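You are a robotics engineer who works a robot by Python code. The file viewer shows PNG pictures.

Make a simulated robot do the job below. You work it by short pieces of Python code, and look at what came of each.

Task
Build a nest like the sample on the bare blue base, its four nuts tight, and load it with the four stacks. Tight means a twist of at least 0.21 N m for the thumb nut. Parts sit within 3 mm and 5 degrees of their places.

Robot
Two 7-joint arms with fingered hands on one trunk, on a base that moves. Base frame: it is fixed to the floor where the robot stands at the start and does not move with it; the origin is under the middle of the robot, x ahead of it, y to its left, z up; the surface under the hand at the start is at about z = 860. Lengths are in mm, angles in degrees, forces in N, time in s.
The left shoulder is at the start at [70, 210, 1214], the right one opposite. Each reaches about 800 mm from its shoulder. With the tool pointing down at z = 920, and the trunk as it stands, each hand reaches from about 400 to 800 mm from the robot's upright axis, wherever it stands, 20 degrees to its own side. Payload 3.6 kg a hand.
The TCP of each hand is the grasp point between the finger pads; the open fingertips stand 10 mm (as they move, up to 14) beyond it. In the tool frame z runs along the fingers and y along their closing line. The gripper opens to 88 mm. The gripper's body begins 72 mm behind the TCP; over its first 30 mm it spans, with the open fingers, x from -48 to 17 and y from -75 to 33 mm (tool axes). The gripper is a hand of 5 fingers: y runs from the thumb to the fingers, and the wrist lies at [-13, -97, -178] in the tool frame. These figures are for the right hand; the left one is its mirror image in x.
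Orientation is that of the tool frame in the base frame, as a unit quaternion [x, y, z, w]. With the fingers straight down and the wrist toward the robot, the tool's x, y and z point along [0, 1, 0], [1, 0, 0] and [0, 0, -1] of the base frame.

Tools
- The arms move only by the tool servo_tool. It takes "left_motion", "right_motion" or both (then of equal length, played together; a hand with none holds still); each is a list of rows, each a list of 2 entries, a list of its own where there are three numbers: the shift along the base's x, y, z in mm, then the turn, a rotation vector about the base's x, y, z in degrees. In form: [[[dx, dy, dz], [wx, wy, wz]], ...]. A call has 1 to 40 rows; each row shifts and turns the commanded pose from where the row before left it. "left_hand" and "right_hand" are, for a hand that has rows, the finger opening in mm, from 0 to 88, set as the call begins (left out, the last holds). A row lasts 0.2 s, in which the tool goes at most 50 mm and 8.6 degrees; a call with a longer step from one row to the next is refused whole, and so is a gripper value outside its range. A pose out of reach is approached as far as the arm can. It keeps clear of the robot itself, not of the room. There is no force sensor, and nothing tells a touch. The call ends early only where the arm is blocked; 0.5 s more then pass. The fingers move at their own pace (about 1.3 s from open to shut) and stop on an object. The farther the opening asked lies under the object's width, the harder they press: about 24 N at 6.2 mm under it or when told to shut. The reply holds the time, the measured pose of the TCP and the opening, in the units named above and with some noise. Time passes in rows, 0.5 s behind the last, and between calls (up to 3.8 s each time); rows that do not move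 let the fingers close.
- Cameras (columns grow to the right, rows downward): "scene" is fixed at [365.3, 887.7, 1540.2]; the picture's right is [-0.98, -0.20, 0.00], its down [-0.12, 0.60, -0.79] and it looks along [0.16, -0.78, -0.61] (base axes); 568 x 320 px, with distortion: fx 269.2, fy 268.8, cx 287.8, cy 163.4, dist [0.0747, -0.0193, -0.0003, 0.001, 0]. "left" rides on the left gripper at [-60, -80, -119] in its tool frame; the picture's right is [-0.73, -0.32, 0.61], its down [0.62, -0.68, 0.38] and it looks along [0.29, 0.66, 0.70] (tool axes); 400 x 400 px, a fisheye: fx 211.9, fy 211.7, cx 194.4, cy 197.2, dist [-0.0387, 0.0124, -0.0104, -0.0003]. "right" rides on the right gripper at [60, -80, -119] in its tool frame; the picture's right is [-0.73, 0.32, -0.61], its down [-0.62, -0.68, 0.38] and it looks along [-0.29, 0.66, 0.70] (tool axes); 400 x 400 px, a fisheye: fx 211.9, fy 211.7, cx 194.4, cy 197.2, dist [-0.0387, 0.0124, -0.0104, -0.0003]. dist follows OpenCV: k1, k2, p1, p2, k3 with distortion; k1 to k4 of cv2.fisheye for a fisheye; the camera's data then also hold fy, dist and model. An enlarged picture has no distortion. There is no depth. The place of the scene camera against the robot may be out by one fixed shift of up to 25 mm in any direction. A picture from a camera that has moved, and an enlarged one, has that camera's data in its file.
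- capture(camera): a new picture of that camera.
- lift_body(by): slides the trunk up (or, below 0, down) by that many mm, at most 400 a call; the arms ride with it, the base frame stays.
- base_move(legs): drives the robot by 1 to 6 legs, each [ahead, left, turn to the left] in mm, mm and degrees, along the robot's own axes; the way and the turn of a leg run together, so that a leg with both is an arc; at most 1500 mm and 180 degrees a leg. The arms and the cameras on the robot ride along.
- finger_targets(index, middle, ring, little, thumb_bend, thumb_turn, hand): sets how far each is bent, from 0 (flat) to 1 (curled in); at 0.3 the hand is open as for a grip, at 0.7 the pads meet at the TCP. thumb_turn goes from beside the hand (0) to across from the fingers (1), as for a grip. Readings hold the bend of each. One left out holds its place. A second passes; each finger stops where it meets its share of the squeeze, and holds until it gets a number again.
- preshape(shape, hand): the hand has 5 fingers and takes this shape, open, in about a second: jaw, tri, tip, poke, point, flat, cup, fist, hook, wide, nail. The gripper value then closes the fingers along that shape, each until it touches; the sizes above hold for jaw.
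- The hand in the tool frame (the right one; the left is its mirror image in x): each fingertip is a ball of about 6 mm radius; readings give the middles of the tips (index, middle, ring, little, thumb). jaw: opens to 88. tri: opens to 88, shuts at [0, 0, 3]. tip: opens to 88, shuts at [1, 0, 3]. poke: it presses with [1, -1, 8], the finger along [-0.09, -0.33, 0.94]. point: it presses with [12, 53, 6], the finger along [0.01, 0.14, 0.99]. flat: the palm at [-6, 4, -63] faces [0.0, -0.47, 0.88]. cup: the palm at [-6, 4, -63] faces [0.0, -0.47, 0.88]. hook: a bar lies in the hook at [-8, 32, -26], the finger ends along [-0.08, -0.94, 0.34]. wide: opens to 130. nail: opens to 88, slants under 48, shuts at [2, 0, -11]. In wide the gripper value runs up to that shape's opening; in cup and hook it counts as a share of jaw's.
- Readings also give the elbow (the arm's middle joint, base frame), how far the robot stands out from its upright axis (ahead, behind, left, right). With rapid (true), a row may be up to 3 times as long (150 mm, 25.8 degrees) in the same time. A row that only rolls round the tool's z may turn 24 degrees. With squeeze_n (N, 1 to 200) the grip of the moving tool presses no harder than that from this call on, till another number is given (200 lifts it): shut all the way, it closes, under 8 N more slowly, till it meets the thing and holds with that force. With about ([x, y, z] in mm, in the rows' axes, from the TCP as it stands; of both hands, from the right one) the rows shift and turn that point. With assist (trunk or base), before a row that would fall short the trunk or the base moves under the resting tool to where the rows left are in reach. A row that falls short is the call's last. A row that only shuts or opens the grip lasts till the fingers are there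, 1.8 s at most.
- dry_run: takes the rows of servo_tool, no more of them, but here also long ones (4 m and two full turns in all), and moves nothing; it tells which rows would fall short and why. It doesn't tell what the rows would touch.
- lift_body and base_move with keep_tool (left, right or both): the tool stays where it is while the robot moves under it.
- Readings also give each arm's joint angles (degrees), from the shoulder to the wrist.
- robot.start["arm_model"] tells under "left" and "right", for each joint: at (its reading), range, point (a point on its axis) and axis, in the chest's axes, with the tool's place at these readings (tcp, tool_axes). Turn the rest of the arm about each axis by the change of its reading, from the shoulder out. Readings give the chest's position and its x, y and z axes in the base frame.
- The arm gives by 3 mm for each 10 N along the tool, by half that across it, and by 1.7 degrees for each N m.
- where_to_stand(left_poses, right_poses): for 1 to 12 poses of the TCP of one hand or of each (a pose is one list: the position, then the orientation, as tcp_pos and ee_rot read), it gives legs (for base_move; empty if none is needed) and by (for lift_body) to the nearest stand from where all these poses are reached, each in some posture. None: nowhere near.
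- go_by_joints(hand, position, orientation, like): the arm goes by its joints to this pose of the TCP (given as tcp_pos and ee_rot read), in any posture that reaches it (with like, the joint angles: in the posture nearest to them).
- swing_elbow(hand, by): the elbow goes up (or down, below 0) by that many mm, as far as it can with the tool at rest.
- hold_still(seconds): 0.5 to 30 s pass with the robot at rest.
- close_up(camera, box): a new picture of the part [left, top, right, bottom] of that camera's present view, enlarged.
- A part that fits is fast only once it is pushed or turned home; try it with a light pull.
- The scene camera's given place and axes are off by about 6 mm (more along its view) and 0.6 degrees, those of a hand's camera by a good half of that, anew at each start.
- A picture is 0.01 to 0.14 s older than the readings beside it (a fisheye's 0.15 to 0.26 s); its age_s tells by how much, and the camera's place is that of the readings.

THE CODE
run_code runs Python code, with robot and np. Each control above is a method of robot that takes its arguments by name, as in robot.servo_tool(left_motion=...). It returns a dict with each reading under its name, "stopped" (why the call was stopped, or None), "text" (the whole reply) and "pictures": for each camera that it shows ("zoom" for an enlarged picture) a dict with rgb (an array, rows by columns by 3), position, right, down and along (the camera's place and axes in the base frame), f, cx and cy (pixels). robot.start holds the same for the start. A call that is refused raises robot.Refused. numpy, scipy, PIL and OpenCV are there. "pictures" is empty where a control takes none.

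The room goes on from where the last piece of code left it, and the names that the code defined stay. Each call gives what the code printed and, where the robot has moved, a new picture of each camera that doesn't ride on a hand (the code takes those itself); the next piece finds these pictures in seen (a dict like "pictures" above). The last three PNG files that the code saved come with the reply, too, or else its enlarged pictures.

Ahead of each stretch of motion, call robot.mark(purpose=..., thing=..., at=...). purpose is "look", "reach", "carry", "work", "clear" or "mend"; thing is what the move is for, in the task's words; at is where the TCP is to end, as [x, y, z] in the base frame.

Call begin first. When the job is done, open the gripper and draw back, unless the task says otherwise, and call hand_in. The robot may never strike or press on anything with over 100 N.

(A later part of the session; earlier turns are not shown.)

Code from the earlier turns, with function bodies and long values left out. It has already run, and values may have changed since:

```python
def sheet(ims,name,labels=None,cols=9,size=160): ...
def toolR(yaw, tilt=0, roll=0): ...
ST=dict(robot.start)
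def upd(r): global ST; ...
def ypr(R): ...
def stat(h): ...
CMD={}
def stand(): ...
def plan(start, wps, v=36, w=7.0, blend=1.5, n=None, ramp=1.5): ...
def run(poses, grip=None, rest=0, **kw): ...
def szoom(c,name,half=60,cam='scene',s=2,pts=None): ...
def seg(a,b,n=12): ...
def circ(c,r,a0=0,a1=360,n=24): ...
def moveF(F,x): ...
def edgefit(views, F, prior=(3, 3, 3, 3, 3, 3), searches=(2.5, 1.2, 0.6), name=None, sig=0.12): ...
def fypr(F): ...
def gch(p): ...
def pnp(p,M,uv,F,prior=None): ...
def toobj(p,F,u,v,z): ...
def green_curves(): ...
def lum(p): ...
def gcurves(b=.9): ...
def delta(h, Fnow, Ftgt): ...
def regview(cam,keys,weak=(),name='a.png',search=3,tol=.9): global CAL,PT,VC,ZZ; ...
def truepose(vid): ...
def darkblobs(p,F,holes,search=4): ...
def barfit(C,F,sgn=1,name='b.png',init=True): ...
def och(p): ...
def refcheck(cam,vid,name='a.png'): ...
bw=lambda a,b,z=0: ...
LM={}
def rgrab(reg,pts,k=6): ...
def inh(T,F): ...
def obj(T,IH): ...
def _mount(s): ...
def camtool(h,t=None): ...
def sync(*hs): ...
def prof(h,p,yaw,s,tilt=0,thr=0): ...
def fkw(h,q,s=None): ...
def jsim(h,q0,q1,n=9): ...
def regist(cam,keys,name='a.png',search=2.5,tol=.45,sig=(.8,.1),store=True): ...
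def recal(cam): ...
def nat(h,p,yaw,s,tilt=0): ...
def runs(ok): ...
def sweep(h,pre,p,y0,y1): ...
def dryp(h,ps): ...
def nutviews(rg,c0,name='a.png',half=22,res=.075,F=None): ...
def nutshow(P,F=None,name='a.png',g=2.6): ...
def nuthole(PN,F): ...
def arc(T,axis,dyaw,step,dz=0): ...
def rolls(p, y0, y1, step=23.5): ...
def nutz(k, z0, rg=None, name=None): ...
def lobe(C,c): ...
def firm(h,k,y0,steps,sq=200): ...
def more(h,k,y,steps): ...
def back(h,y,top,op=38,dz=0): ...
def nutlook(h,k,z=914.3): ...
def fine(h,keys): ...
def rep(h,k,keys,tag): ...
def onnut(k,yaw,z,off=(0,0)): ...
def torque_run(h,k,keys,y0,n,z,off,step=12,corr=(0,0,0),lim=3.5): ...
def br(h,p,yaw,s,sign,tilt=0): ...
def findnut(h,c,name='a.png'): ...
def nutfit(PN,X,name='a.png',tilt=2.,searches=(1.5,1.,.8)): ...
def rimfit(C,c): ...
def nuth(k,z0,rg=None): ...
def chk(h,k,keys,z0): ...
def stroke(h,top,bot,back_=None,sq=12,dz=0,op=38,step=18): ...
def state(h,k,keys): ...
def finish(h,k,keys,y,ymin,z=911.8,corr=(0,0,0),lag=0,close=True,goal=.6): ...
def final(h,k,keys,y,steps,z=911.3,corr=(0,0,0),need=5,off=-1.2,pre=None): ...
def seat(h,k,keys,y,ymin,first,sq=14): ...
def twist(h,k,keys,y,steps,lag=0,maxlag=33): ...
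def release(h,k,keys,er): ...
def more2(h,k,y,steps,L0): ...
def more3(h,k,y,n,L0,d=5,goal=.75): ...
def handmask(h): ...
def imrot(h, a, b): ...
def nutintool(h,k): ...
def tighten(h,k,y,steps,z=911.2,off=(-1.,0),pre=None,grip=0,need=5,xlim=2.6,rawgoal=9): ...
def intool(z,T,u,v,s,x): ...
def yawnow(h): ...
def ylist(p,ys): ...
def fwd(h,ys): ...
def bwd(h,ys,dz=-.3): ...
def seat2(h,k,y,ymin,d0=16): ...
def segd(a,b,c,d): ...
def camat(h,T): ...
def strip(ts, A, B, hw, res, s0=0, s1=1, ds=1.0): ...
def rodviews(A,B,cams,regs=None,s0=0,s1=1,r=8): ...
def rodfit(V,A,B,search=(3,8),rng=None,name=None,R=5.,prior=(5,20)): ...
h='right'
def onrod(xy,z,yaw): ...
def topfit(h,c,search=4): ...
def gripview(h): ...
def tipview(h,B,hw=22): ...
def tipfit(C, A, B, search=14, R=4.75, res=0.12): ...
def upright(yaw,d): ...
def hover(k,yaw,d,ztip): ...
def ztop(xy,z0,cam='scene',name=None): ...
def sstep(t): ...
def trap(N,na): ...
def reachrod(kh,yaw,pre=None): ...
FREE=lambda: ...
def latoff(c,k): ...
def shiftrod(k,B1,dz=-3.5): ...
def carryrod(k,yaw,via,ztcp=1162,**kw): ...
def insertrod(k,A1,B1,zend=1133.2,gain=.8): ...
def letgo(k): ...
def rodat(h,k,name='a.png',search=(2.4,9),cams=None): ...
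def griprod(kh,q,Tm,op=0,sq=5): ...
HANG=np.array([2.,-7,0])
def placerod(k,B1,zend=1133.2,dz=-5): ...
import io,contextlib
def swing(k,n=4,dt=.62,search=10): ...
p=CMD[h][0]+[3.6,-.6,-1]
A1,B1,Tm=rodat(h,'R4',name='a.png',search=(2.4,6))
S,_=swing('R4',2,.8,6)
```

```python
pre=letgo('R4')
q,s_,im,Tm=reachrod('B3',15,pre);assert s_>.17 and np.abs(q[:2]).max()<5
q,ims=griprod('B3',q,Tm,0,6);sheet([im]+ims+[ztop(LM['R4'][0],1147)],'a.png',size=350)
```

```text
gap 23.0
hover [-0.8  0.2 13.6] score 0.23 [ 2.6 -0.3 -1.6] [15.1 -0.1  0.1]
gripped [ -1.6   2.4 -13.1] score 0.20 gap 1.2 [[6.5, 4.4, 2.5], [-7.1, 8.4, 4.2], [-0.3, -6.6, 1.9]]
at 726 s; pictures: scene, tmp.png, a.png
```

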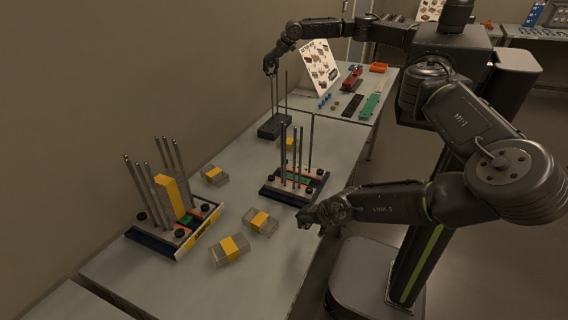

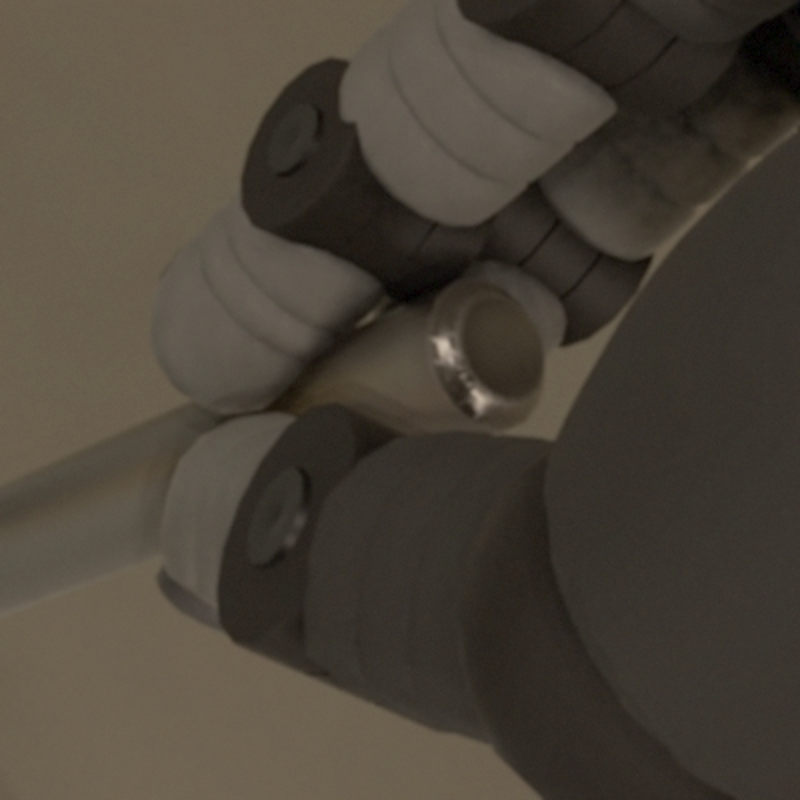

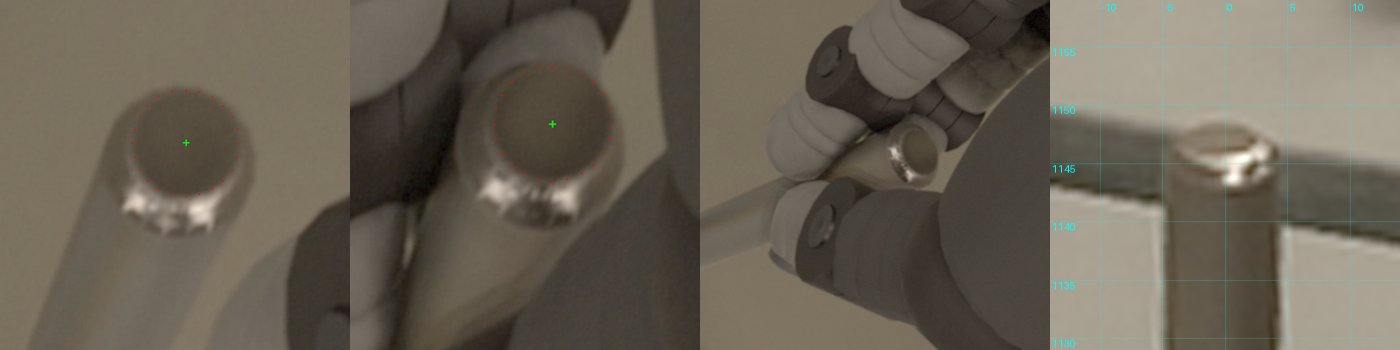

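```python
def carryrod(k,yaw,via,ztcp=1162,**kw):
    h='right';p0,R0=CMD[h];R=toolR(yaw);pe=np.array([*LM[k][0][:2],ztcp])-R@HANG;y0=ypr(R0)[0];lean=-R0@(HANG-[0,1,0])
    P=[(p0+lean)[:2],pe[:2]+55*np.array([np.cos(np.radians(via)),np.sin(np.radians(via))]),pe[:2]]
    t=np.linspace(0,1,200)[:,None];c1=P[0]+.5*(P[1]-P[0]);cv=(1-t)**3*P[0]+3*(1-t)**2*t*c1+3*(1-t)*t**2*(pe[:2]+2*(P[1]-pe[:2]))+t**3*P[2];L=np.r_[0,np.cumsum(np.linalg.norm(np.diff(cv,axis=0),axis=1))]
    N=int(np.ceil(max(L[-1]/36,abs(yaw-y0)/6.5)))+5;f=np.r_[np.zeros(6),trap(N,5.5)];n=len(f);ps=[]
    for i in range(n):
        z=p0[2]+(1184-p0[2])*sstep((i+1)/8)+(ztcp-1184)*sstep((i+1-(n-5))/5)
        ps.append((np.array([np.interp(f[i]*L[-1],L,cv[:,0]),np.interp(f[i]*L[-1],L,cv[:,1]),z])-lean*(1-sstep((i+1)/4.5)),toolR(y0+(yaw-y0)*f[i])))
    t=dryp(h,ps+[(pe-[0,0,32],R)]);assert 'every' in t,t
    robot.mark(purpose='carry',thing='rod',at=[float(LM[k][0][0]),float(LM[k][0][1]),1133])
    run({h:ps},rest=4,**kw);stat(h);return ps
def shiftrod(k,B1,dz=-3.5):
    e=(LM[k][0]-B1)*[1,1,0];p=CMD[h][0]+e+[0,0,dz];run({h:plan(CMD[h],[(p,CMD[h][1],np.linalg.norm(p-CMD[h][0])/2.75)],blend=2.75)},rest=2)
HANG=np.array([-1.,-6.5,0])
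ps=carryrod('R3',40,-52,squeeze_n=5);print(ST['right_finger_gap'],[ST['right_fingertips'][i] for i in(0,1,4)]);print([round(latoff(c,'R3'),1) for c in('scene','left')])
A1,B1,Tm=rodat(h,'R3');gripview(h);S,_=swing('R3',1,.8)
```

```text
right t 731.3 tcp [ 449.9   84.5 1161.6] ypr [39.7 -0.1  0.3] cmd [ 449.6   82.8 1162. ] [40. -0.  0.] gap 2.4 q [100.6, 14.2, -93.1, 118.2, 67.8, -62.4, 59.0] elb [348.9, -279.7, 1363.6]
2.4 [[7.9, 3.9, 2.6], [-8.3, 9.2, 2.9], [-0.3, -6.6, 1.9]]
[np.float64(11.9), np.float64(5.2)]
tool [ 451.4   83.5 1161.5] cmd [ 449.6   82.8 1162. ] n [5]
top [ 452.3   84.5 1175.5] tip [444.9  80.3 905.5] tip-hole [-0.4  2.4] hang [-0.6 -5.2] [('scene', -0.2, -0.1, 3.6, 0.0), ('right', 0.2, 2.4, 2.2, -0.0)]
732.1 [-8.   3.3]
at 732 s; pictures: scene, a.png, tmp.png, b.png
```

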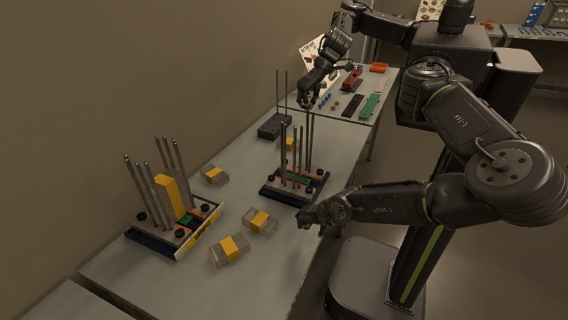

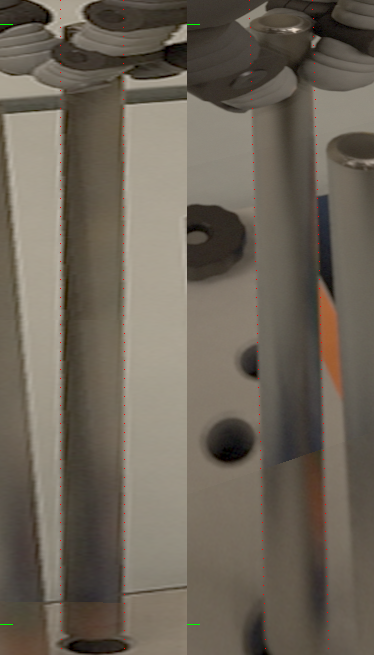

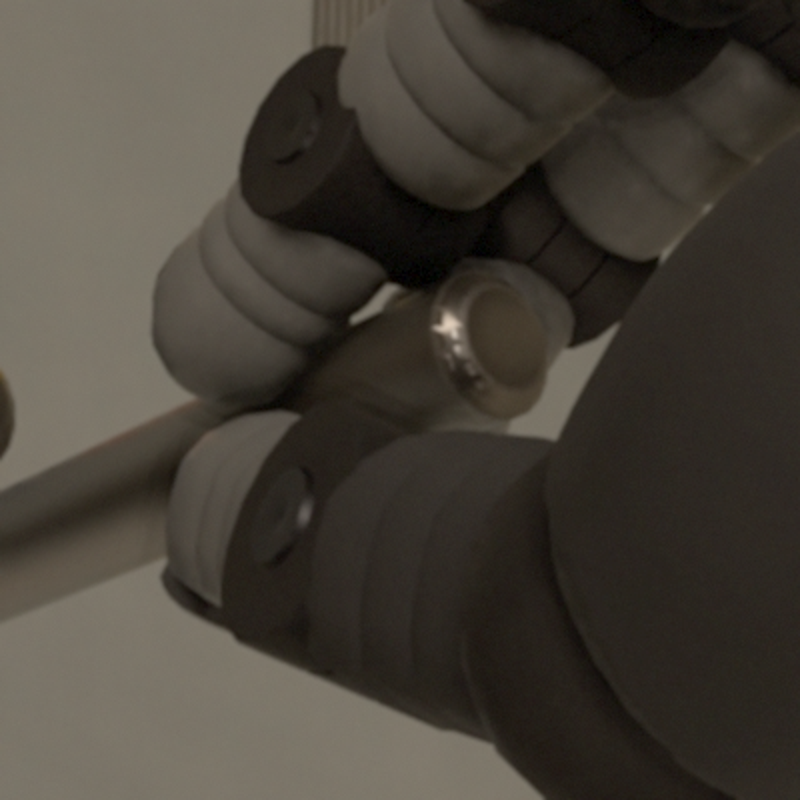

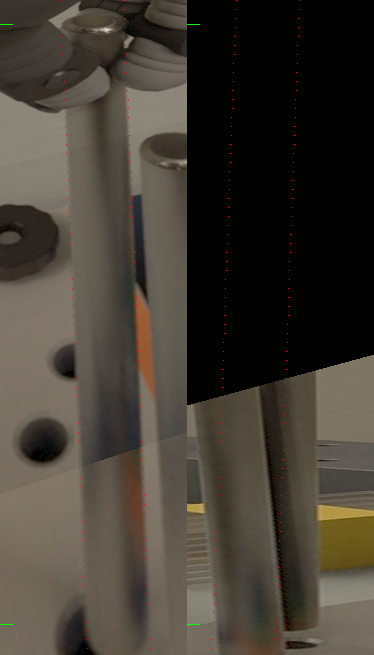

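```python
A1,B1=placerod('R3',LM['R3'][0]+[-.4,2.8,0],1132.7,-4.5)
```

```text
tool [ 452.6   80.7 1157. ] cmd [ 450.    80.  1157.5] n [4]
top [ 451.9   81.4 1171. ] tip [442.4  75.6 901. ] tip-hole [-2.8 -2.3] hang [ 0.2 -7.8] [('scene', -2.0, -3.1, 4.4, 0.02), ('right', 0.0, -2.2, 2.7, -0.0)]
at 734 s; pictures: scene, b.png
```

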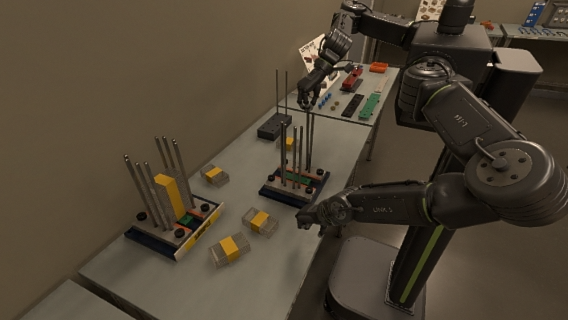

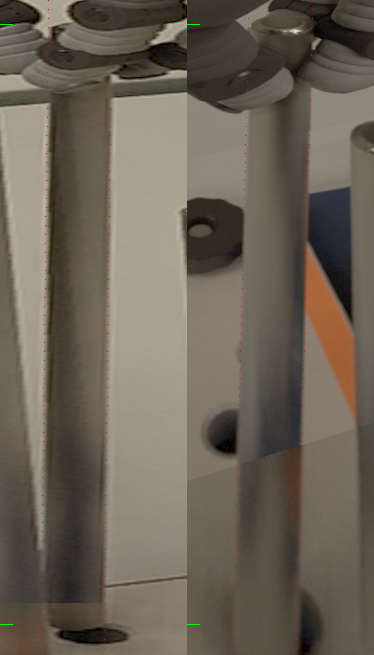

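```python
def swing(k,dts,search=7,cams=None):
    S=[]
    for dt in dts:
        upd(robot.hold_still(seconds=dt))
        with contextlib.redirect_stdout(io.StringIO()): A1,B1,Tm=rodat(h,k,name='b.png',search=(2.4,search),cams=cams)
        S.append((B1-LM[k][0])[:2]);print(ST['time'],S[-1])
    return np.array(S),A1
S,A1=swing('R3',[1.,.7,.7,.7]);print(S.mean(0),S.std(0))
```

```text
734.8 [-2.6 -1.1]
735.5 [-2.4 -1.9]
736.2 [-2.9 -1. ]
736.9 [-2.9 -0.9]
[-2.7 -1.2] [0.2 0.4]
at 737 s; pictures: scene, b.png
```

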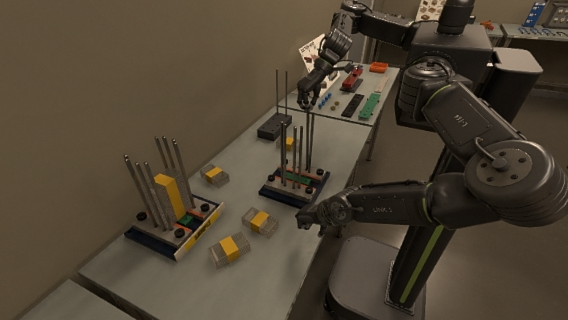

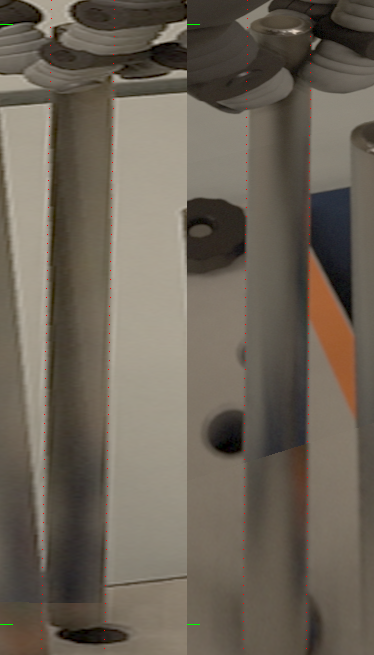

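```python
A1,B1=placerod('R3',LM['R3'][0]+[-2.5,-1.2,0],1132.7,-1)
```

```text
tool [ 453.1   81.  1155.9] cmd [ 452.5   81.2 1156.5] n [6]
top [ 454.7   82.  1169.9] tip [446.7  76.5 899.9] tip-hole [ 1.4 -1.4] hang [-0.9 -6.9] [('scene', 0.6, 1.2, 2.8, -0.01), ('right', 0.2, -1.5, 2.4, -0.0)]
right t 740.5 tcp [ 443.7   77.8 1134.6] ypr [39.8 -0.   0.4] cmd [ 443.6   77.5 1132.7] [40. -0.  0.] gap 0.3 q [97.5, 15.2, -95.6, 120.4, 62.3, -61.7, 61.1] elb [352.9, -286.4, 1345.0]
top in tool [  0.7   1.3 -12.9] score 0.17 top-hole [-0.2  1.1] [[7.3, 5.2, 4.7], [-6.0, 6.3, 2.2], [0.5, -5.5, 2.2]]
at 741 s; pictures: scene, b.png, a.png, c.png
```

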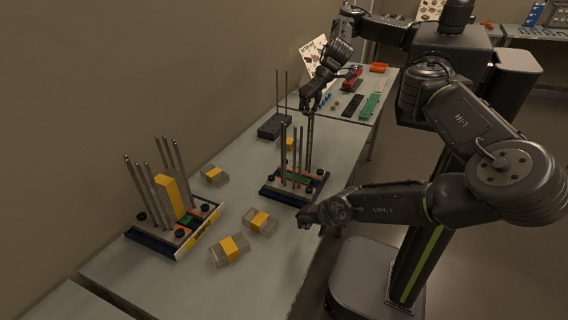

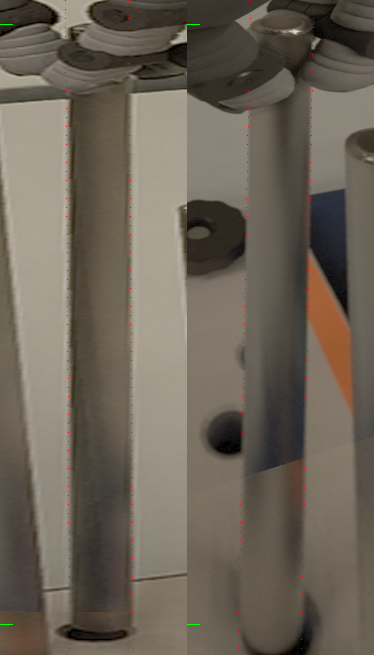

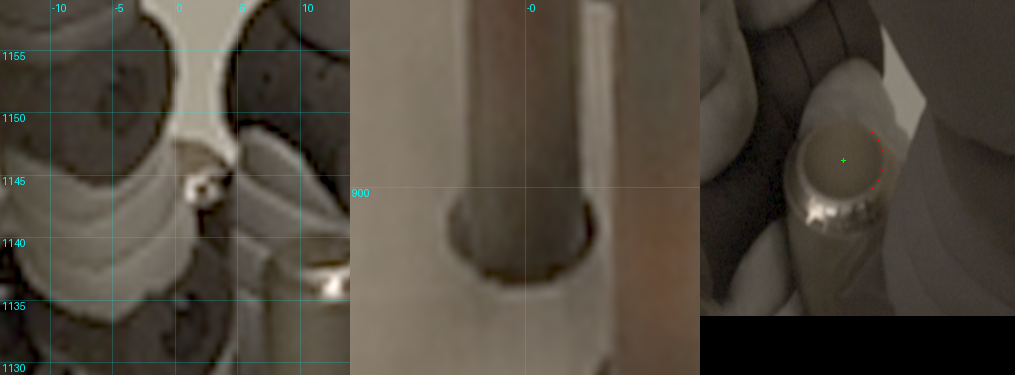

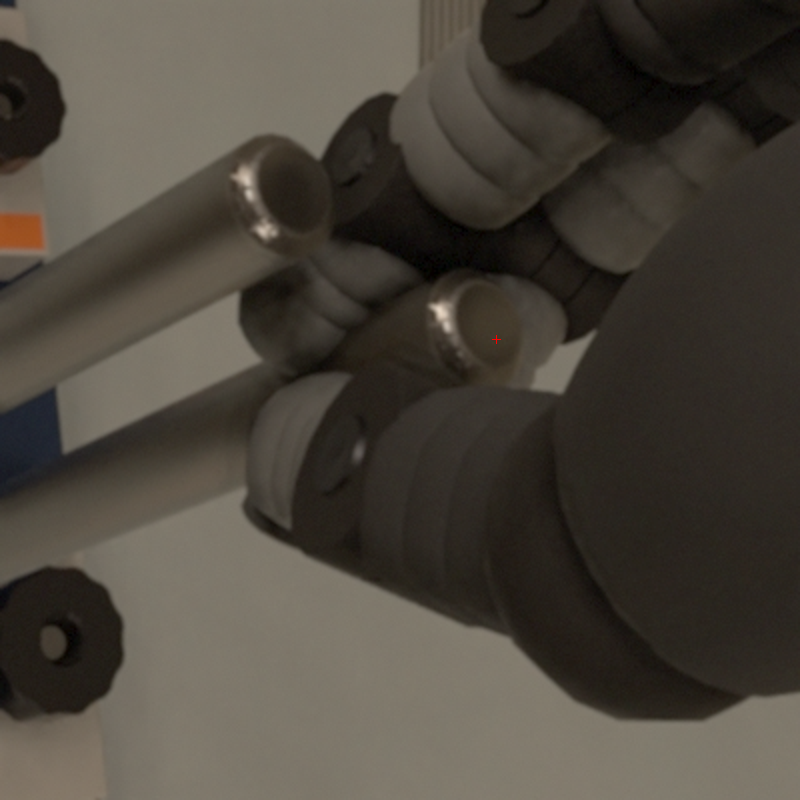

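```python
pre=letgo('R3')
q,s_,im,Tm=reachrod('F4',12,pre);assert s_>.17 and np.abs(q[:2]).max()<5
q,ims=griprod('F4',q,Tm,0,5);sheet([im]+ims+[ztop(LM['R3'][0],1147)],'a.png',size=350);print({k:[round(latoff(c,k),1) for c in('scene','left')] for k in('R1','R2')})
```

```text
gap 22.7
hover [-2.2  0.7 14.2] score 0.22 [-0.4  1.6 -1. ] [12.1 -0.2  0.3]
gripped [  2.4  -0.4 -15.3] score 0.20 gap 1.4 [[7.6, 6.5, 3.2], [-7.6, 1.8, 3.1], [0.0, -9.0, 2.8]]
{'R1': [np.float64(3.8), np.float64(42.3)], 'R2': [np.float64(7.0), np.float64(25.1)]}
at 749 s; pictures: scene, tmp.png, a.png
```

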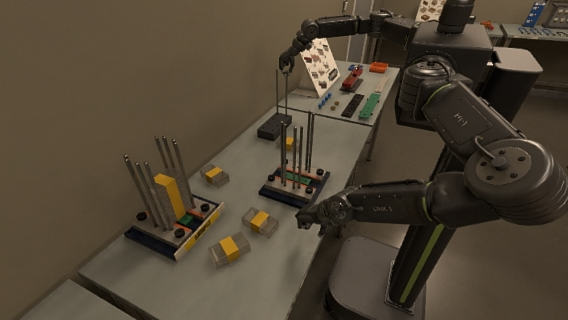

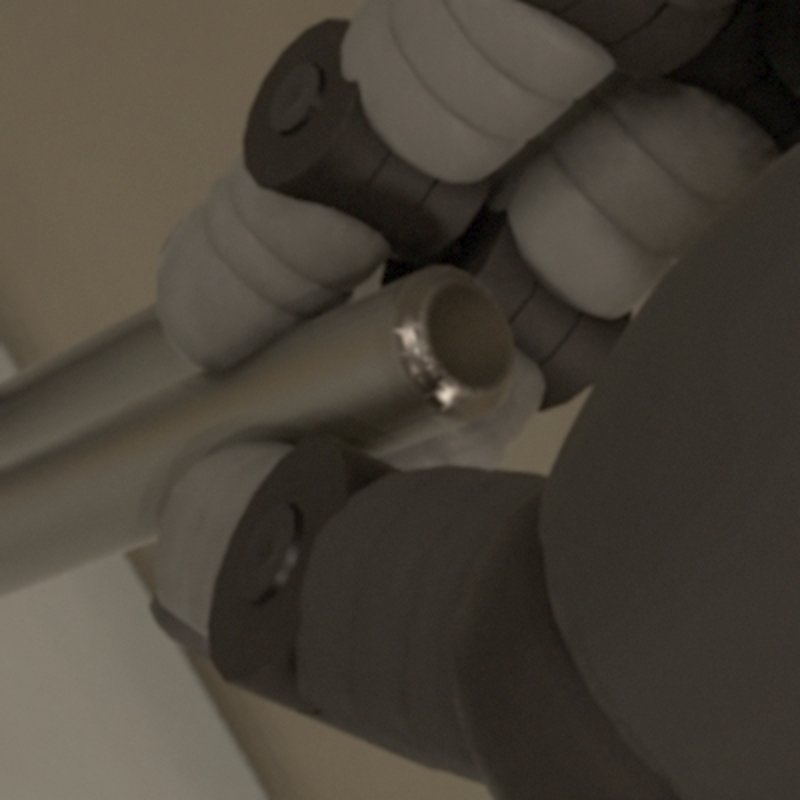

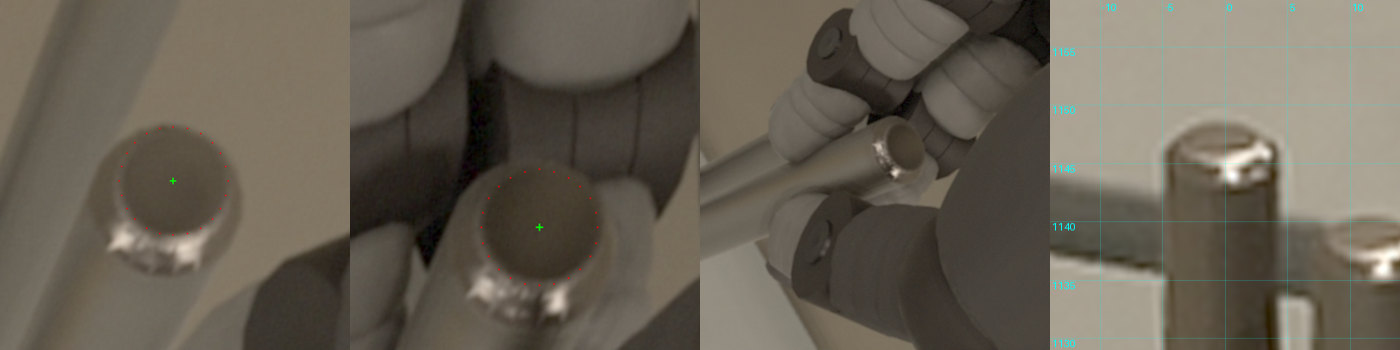

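```python
HANG=np.array([4.,-6.5,0])
ps=carryrod('R2',45,-65);print(ST['right_finger_gap'],[ST['right_fingertips'][i] for i in(0,1,4)])
A1,B1,Tm=rodat(h,'R2');gripview(h);S,_=swing('R2',[.9,.9],9)
```

```text
right t 754.2 tcp [ 484.8   72.  1159.3] ypr [44.8 -0.3  0.4] cmd [ 485.7   71.3 1162. ] [45. -0.  0.] gap 0.6 q [99.4, 16.0, -93.9, 111.0, 73.6, -56.7, 44.1] elb [346.5, -289.9, 1359.0]
0.6 [[7.9, 7.0, 4.1], [-7.6, 1.8, 3.1], [1.0, -7.9, 2.0]]
tool [ 485.8   70.8 1160. ] cmd [ 485.7   71.3 1162. ] n [8, 6]
top [ 484.7   73.2 1174. ] tip [482.1  64.1 904. ] tip-hole [ 3.9 -5.4] hang [-4.4 -4.9] [('right', 2.0, -5.9, 2.1, -0.05), ('left', -2.4, 0.5, 2.0, 0.2)]
755.1 [-3.  -7.5]
756.0 [ 2.4 -2.8]
at 756 s; pictures: scene, a.png, tmp.png, b.png
```

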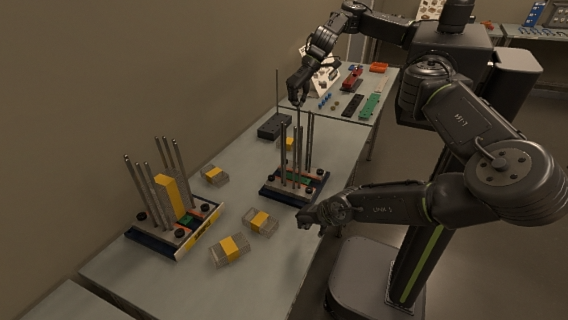

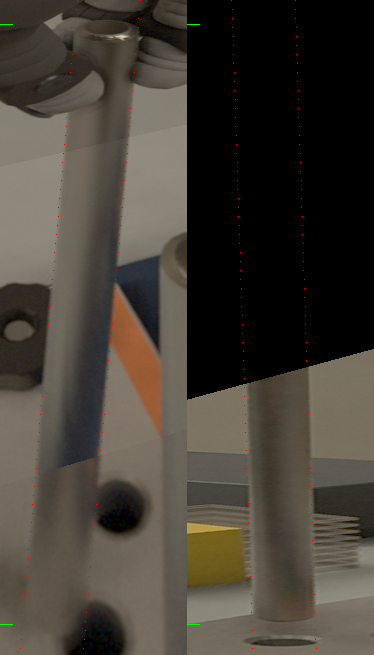

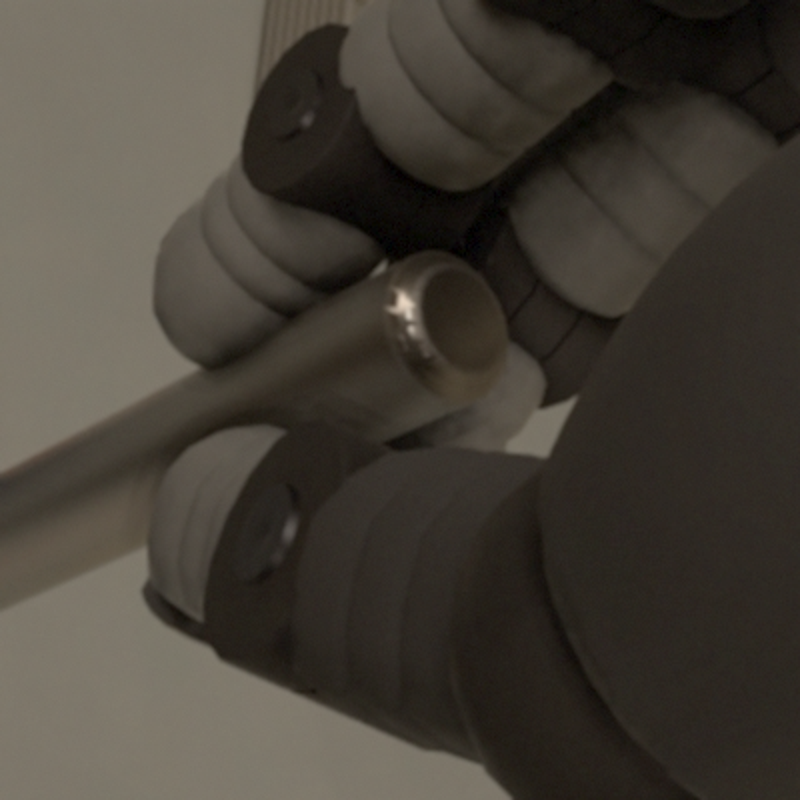

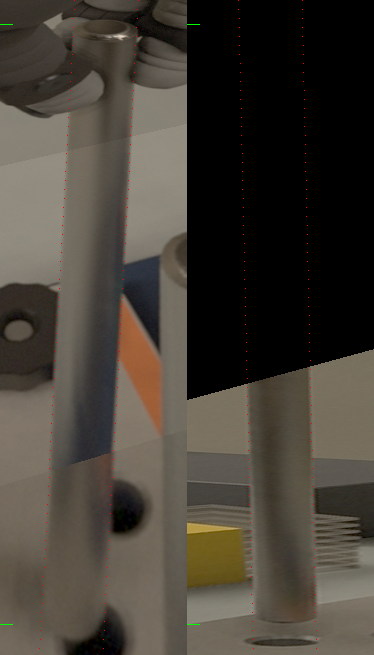

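```python
shiftrod('R2',LM['R2'][0]+[.3,-5.3,0],-3.5);S,A1=swing('R2',[2.,.9,.7],7);print(S.mean(0),ST['right_finger_gap'])
```

```text
759.7 [-0.7  2.1]
760.6 [ 1.3 -0.3]
761.3 [1.3 1.1]
[0.6 1. ] 0.6
at 761 s; pictures: scene, b.png
```

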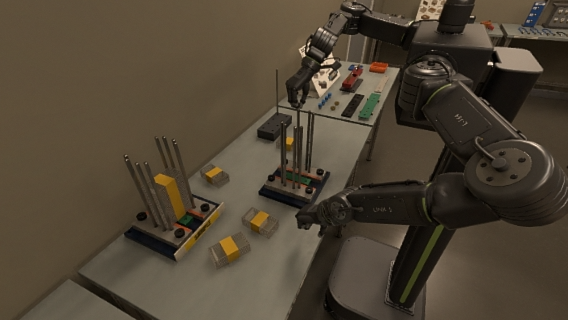

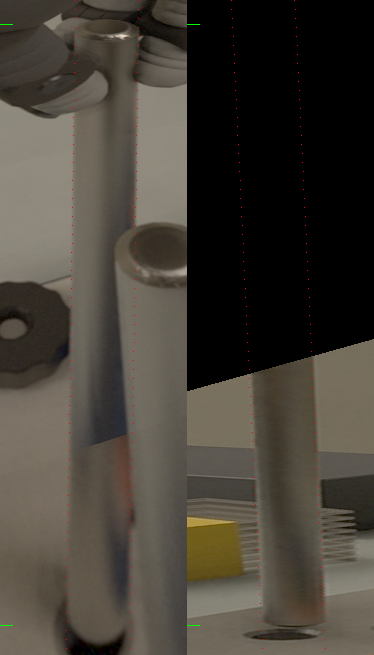

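```python
q,s_,P=insertrod('R2',A1,LM['R2'][0]+[.7,1.,0],1133.2,1.);szoom([*LM['R2'][0][:2],1135],'b.png',30,'right',pts=[[*LM['R2'][0][:2],1147]]);szoom(LM['R2'][0],'c.png',25,'left')
```

```text
right t 763.2 tcp [ 478.5   69.5 1134.9] ypr [45.1 -0.   0.4] cmd [ 478.8   67.6 1133.2] [45. -0.  0.] gap 0.0 q [96.7, 16.8, -95.8, 113.0, 68.7, -55.5, 46.3] elb [347.0, -294.5, 1344.1]
top in tool [  6.3  -3.9 -11.9] score 0.14 top-hole [-6.5  0.6] [[8.1, 3.7, 2.8], [-8.5, -1.5, 2.0], [0.3, -4.7, 1.1]]
at 763 s; pictures: scene, a.png, b.png, c.png
```

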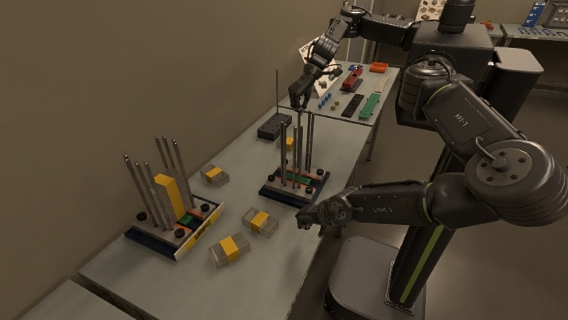

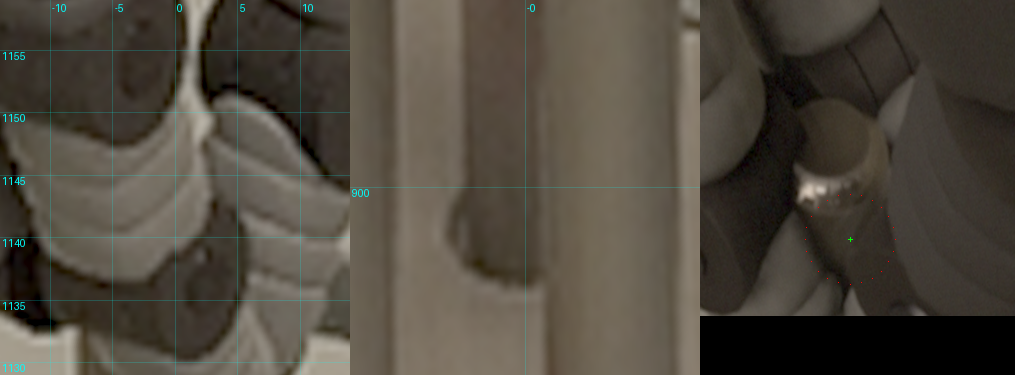

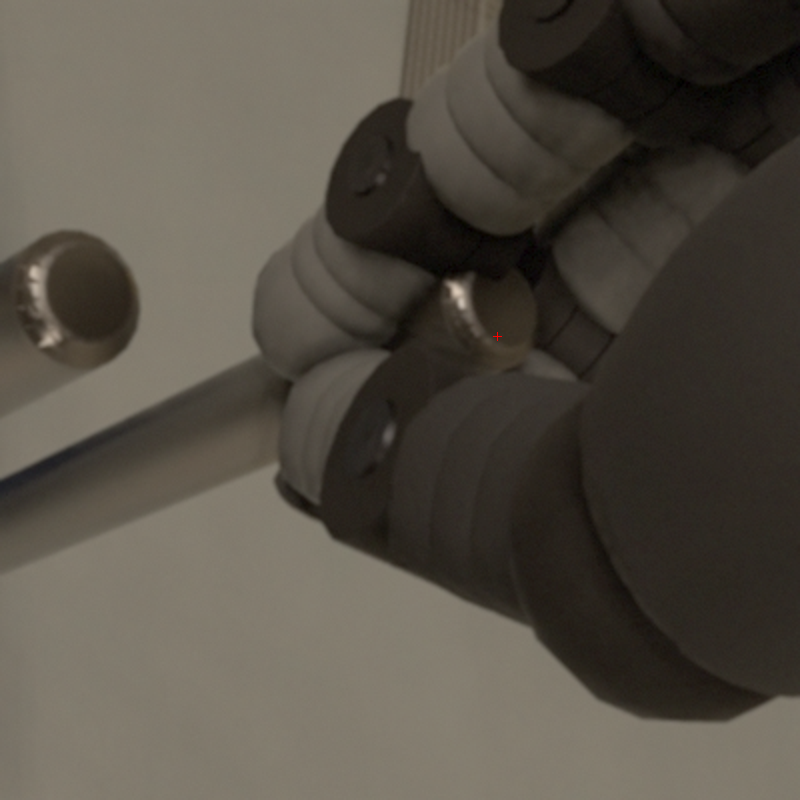

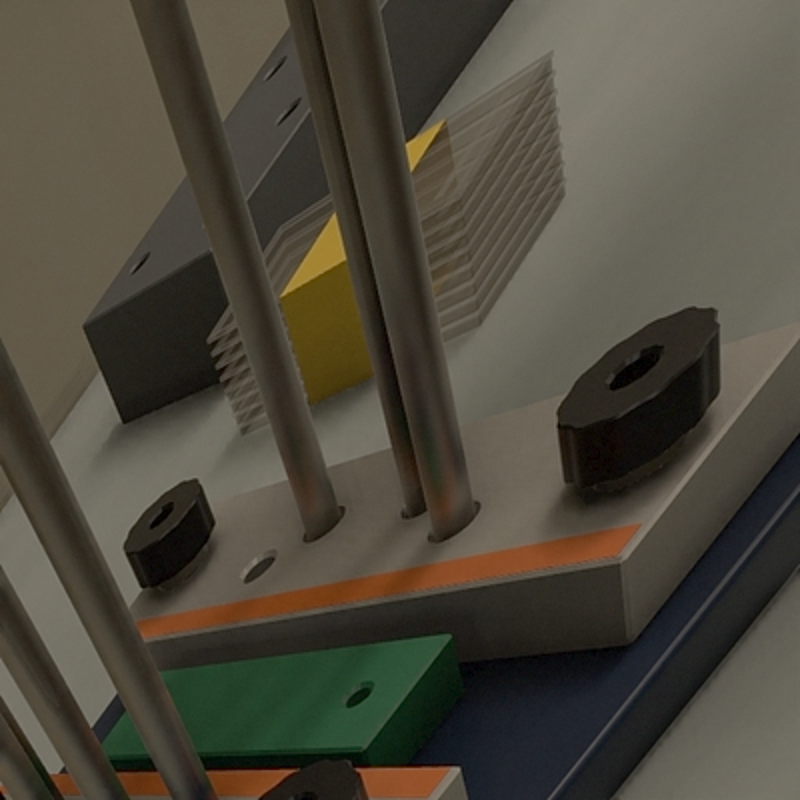

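```python
pre=letgo('R2')
q,s_,im,Tm=reachrod('B4',18,pre);assert s_>.17 and np.abs(q[:2]).max()<5
q,ims=griprod('B4',q*[.85,1,1],Tm,0,5);sheet([im]+ims+[ztop(LM['R2'][0],1147)],'a.png',size=350);print([round(br('right',[497,76,z],95,stand(),-1)[0]) for z in(1130,1185)])
```

```text
gap 24.8
hover [ 0.7  2.  15. ] score 0.22 [ 1.3 -1.4 -0.2] [18.1 -0.1  0.3]
gripped [  1.5   0.9 -14.3] score 0.19 gap 1.2 [[8.3, 6.3, 3.2], [-6.9, 3.9, 3.4], [0.5, -8.1, 3.7]]
[32, 28]
at 772 s; pictures: scene, tmp.png, a.png
```

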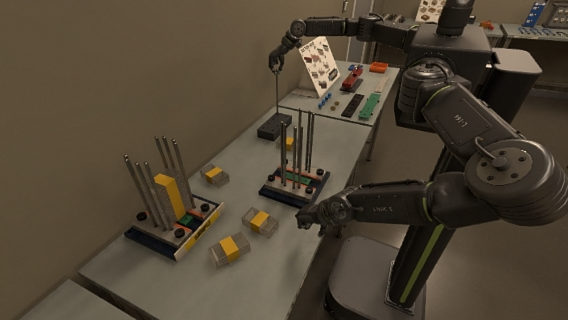

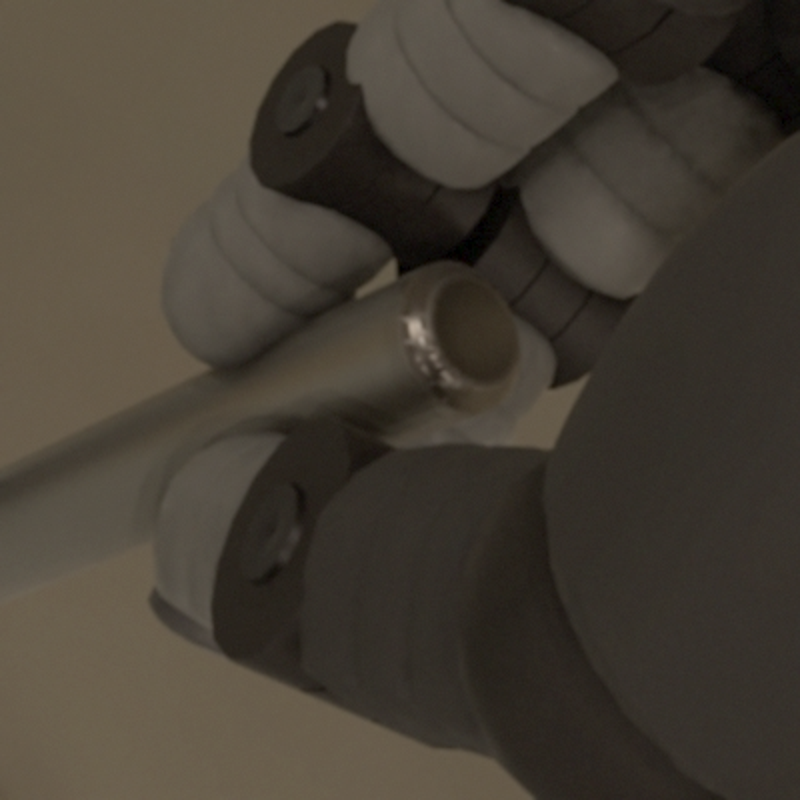

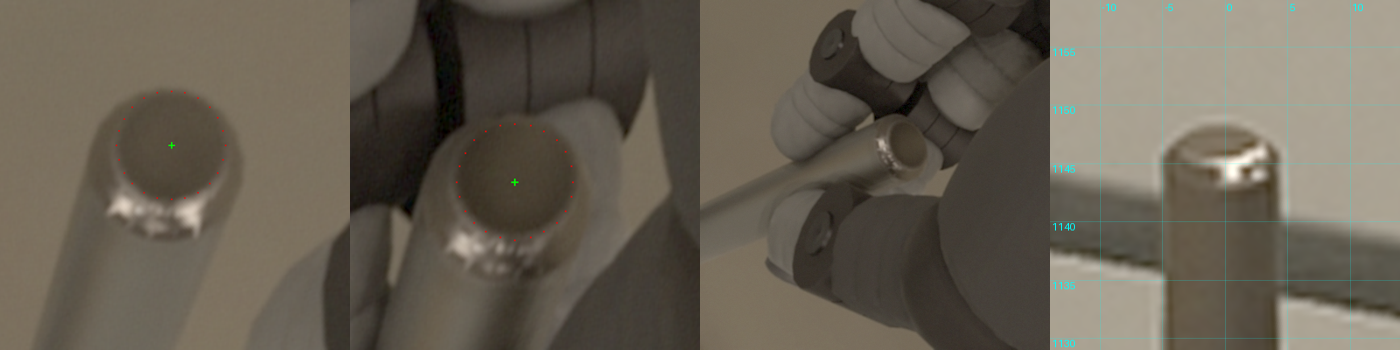

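```python
HANG=np.array([.5,-7,0])
ps=carryrod('R1',95,-60);print(ST['right_finger_gap'],[ST['right_fingertips'][i] for i in(0,1,4)])
A1,B1,Tm=rodat(h,'R1');gripview(h);S,_=swing('R1',[.9,.9],9)
```

```text
right t 777.6 tcp [ 497.1   82.8 1161.2] ypr [94.7 -0.1  0.3] cmd [ 496.8   83.1 1162. ] [95. -0.  0.] gap 0.8 q [90.6, 10.4, -84.8, 88.2, 110.6, -64.0, -34.3] elb [359.6, -261.9, 1310.9]
0.8 [[6.8, 7.8, 3.3], [-6.9, 3.9, 3.4], [0.9, -8.3, 2.3]]
tool [ 494.5   81.1 1160.4] cmd [ 496.8   83.1 1162. ] n [4, 4]
top [ 493.9   82.9 1174.4] tip [496.8  77.6 904.4] tip-hole [-0.2  1.5] hang [-3.1 -3.7] [('right', 0.8, 0.9, 2.0, -0.01), ('left', 0.0, 0.7, 2.6, -0.02)]
778.5 [-3.1  1.1]
779.4 [-2. -0.]
at 779 s; pictures: scene, a.png, tmp.png, b.png
```

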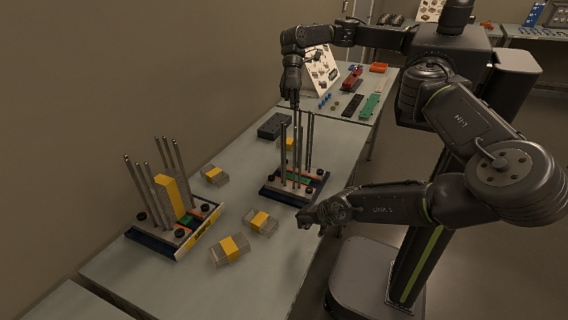

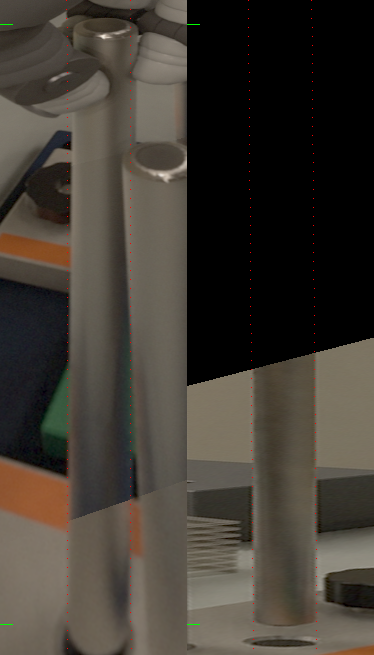

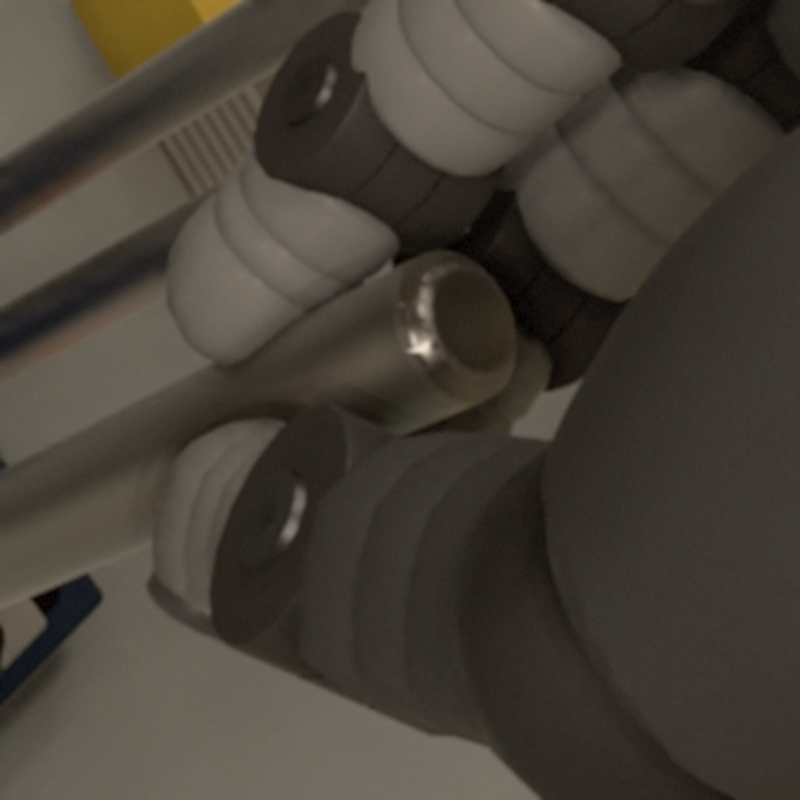

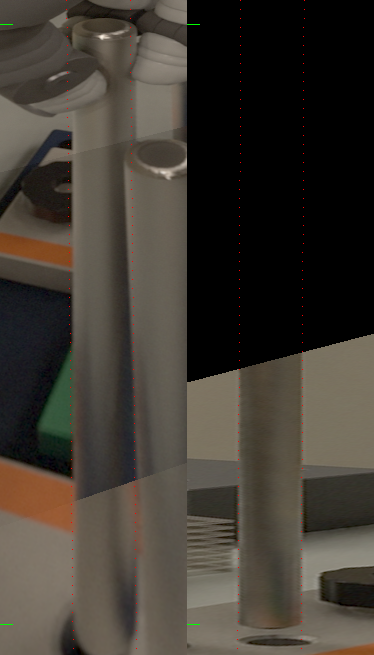

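```python
A1,B1=placerod('R1',LM['R1'][0]+[-1.8,.9,0],1133.6,-4)
```

```text
tool [ 498.5   82.3 1155.3] cmd [ 498.6   82.2 1158. ] n [2, 5]
top [ 497.1   84.  1169.2] tip [495.1  78.3 899.2] tip-hole [-1.9  2.1] hang [ 1.  -2.4] [('right', 1.4, 2.7, 2.0, -0.02), ('left', -1.2, -0.2, 2.6, 0.04)]
at 781 s; pictures: scene, b.png
```

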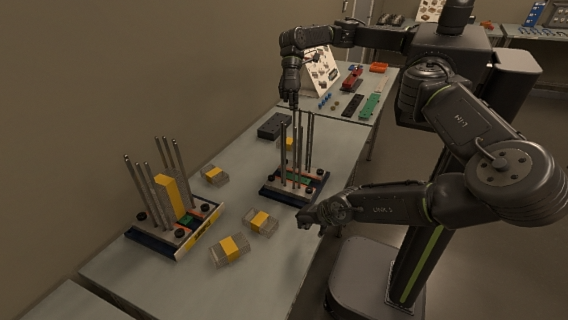

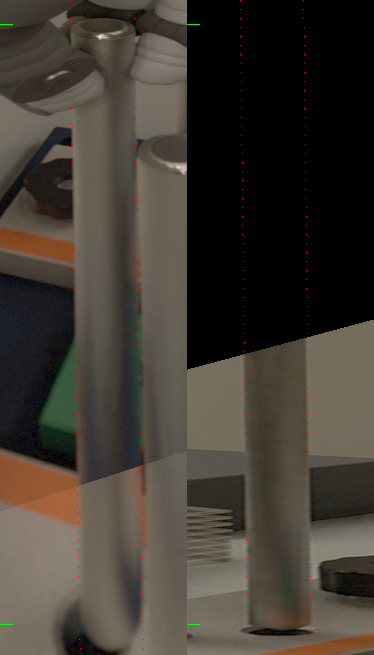

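```python
S,A1=swing('R1',[1.,.7,.9],5);szoom(LM['R1'][0],'a.png',20,'right');szoom(LM['R1'][0],'c.png',20,'left')
```

```text
782.1 [-1.3  1.5]
782.8 [-2.7  3.4]
783.7 [-2.8  2.2]
at 784 s; pictures: scene, b.png, a.png, c.png
```

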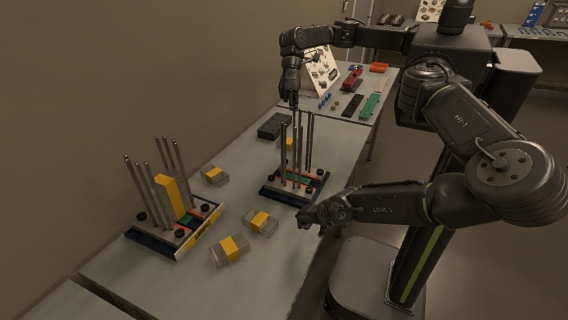

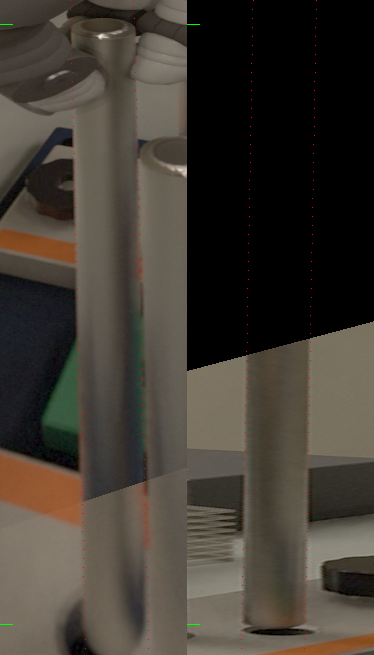

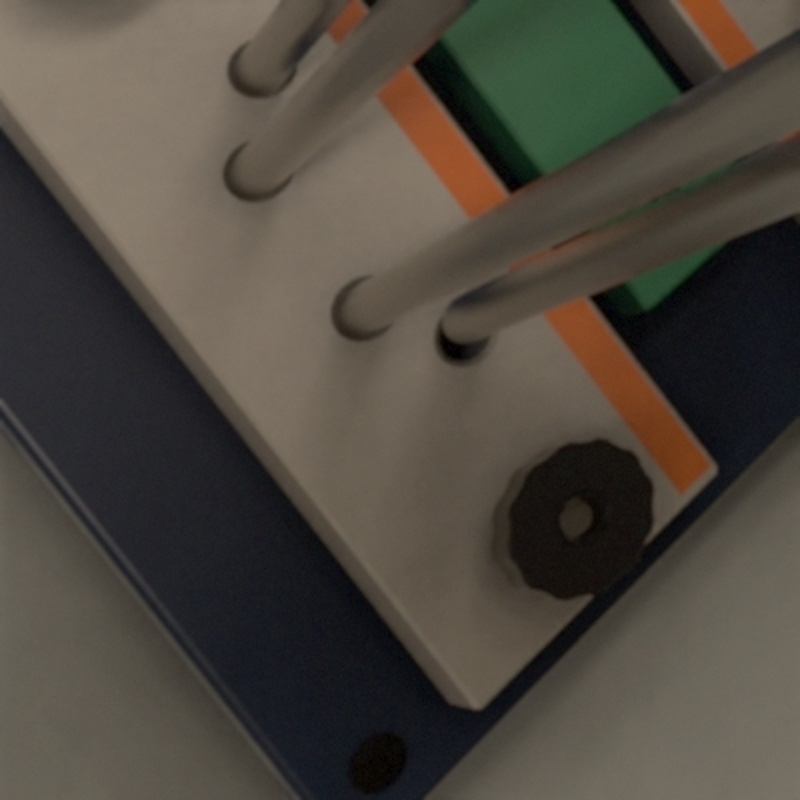

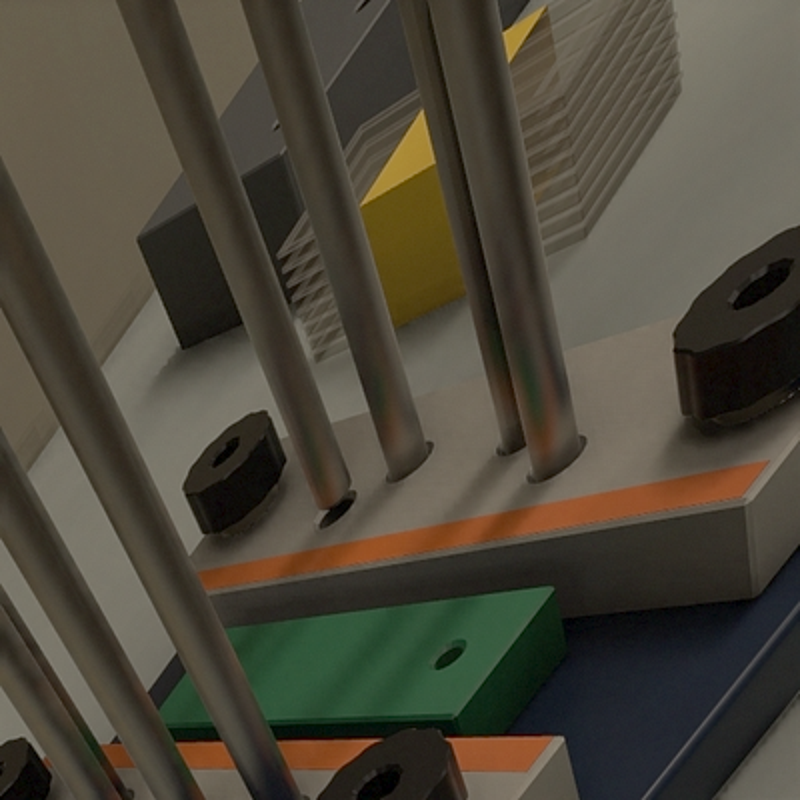

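```python
A1,B1=placerod('R1',LM['R1'][0]+[-2.1,2.2,0],1133.8,0)
```

```text
tool [ 497.4   80.9 1156.1] cmd [ 500.7   80.  1158. ] n [5, 4]
top [ 496.3   82.6 1170.1] tip [497.6  77.9 900.1] tip-hole [0.6 1.8] hang [-0.1 -1.2] [('right', 1.0, 0.4, 1.9, -0.01), ('left', -0.8, 1.6, 2.4, 0.03)]
right t 787.4 tcp [ 501.8   74.5 1133.2] ypr [95.2 -0.1  0.6] cmd [ 501.3   73.9 1133.8] [95. -0.  0.] gap 0.0 q [87.5, 11.2, -86.4, 87.5, 109.4, -62.6, -37.6] elb [363.8, -267.6, 1294.1]
top in tool [  9.1   4.5 -13.8] score 0.15 top-hole [-4.8  2. ] [[6.9, 5.1, 2.8], [-8.0, 0.1, 1.8], [1.0, -3.3, 1.2]]
at 787 s; pictures: scene, b.png, a.png, c.png
```

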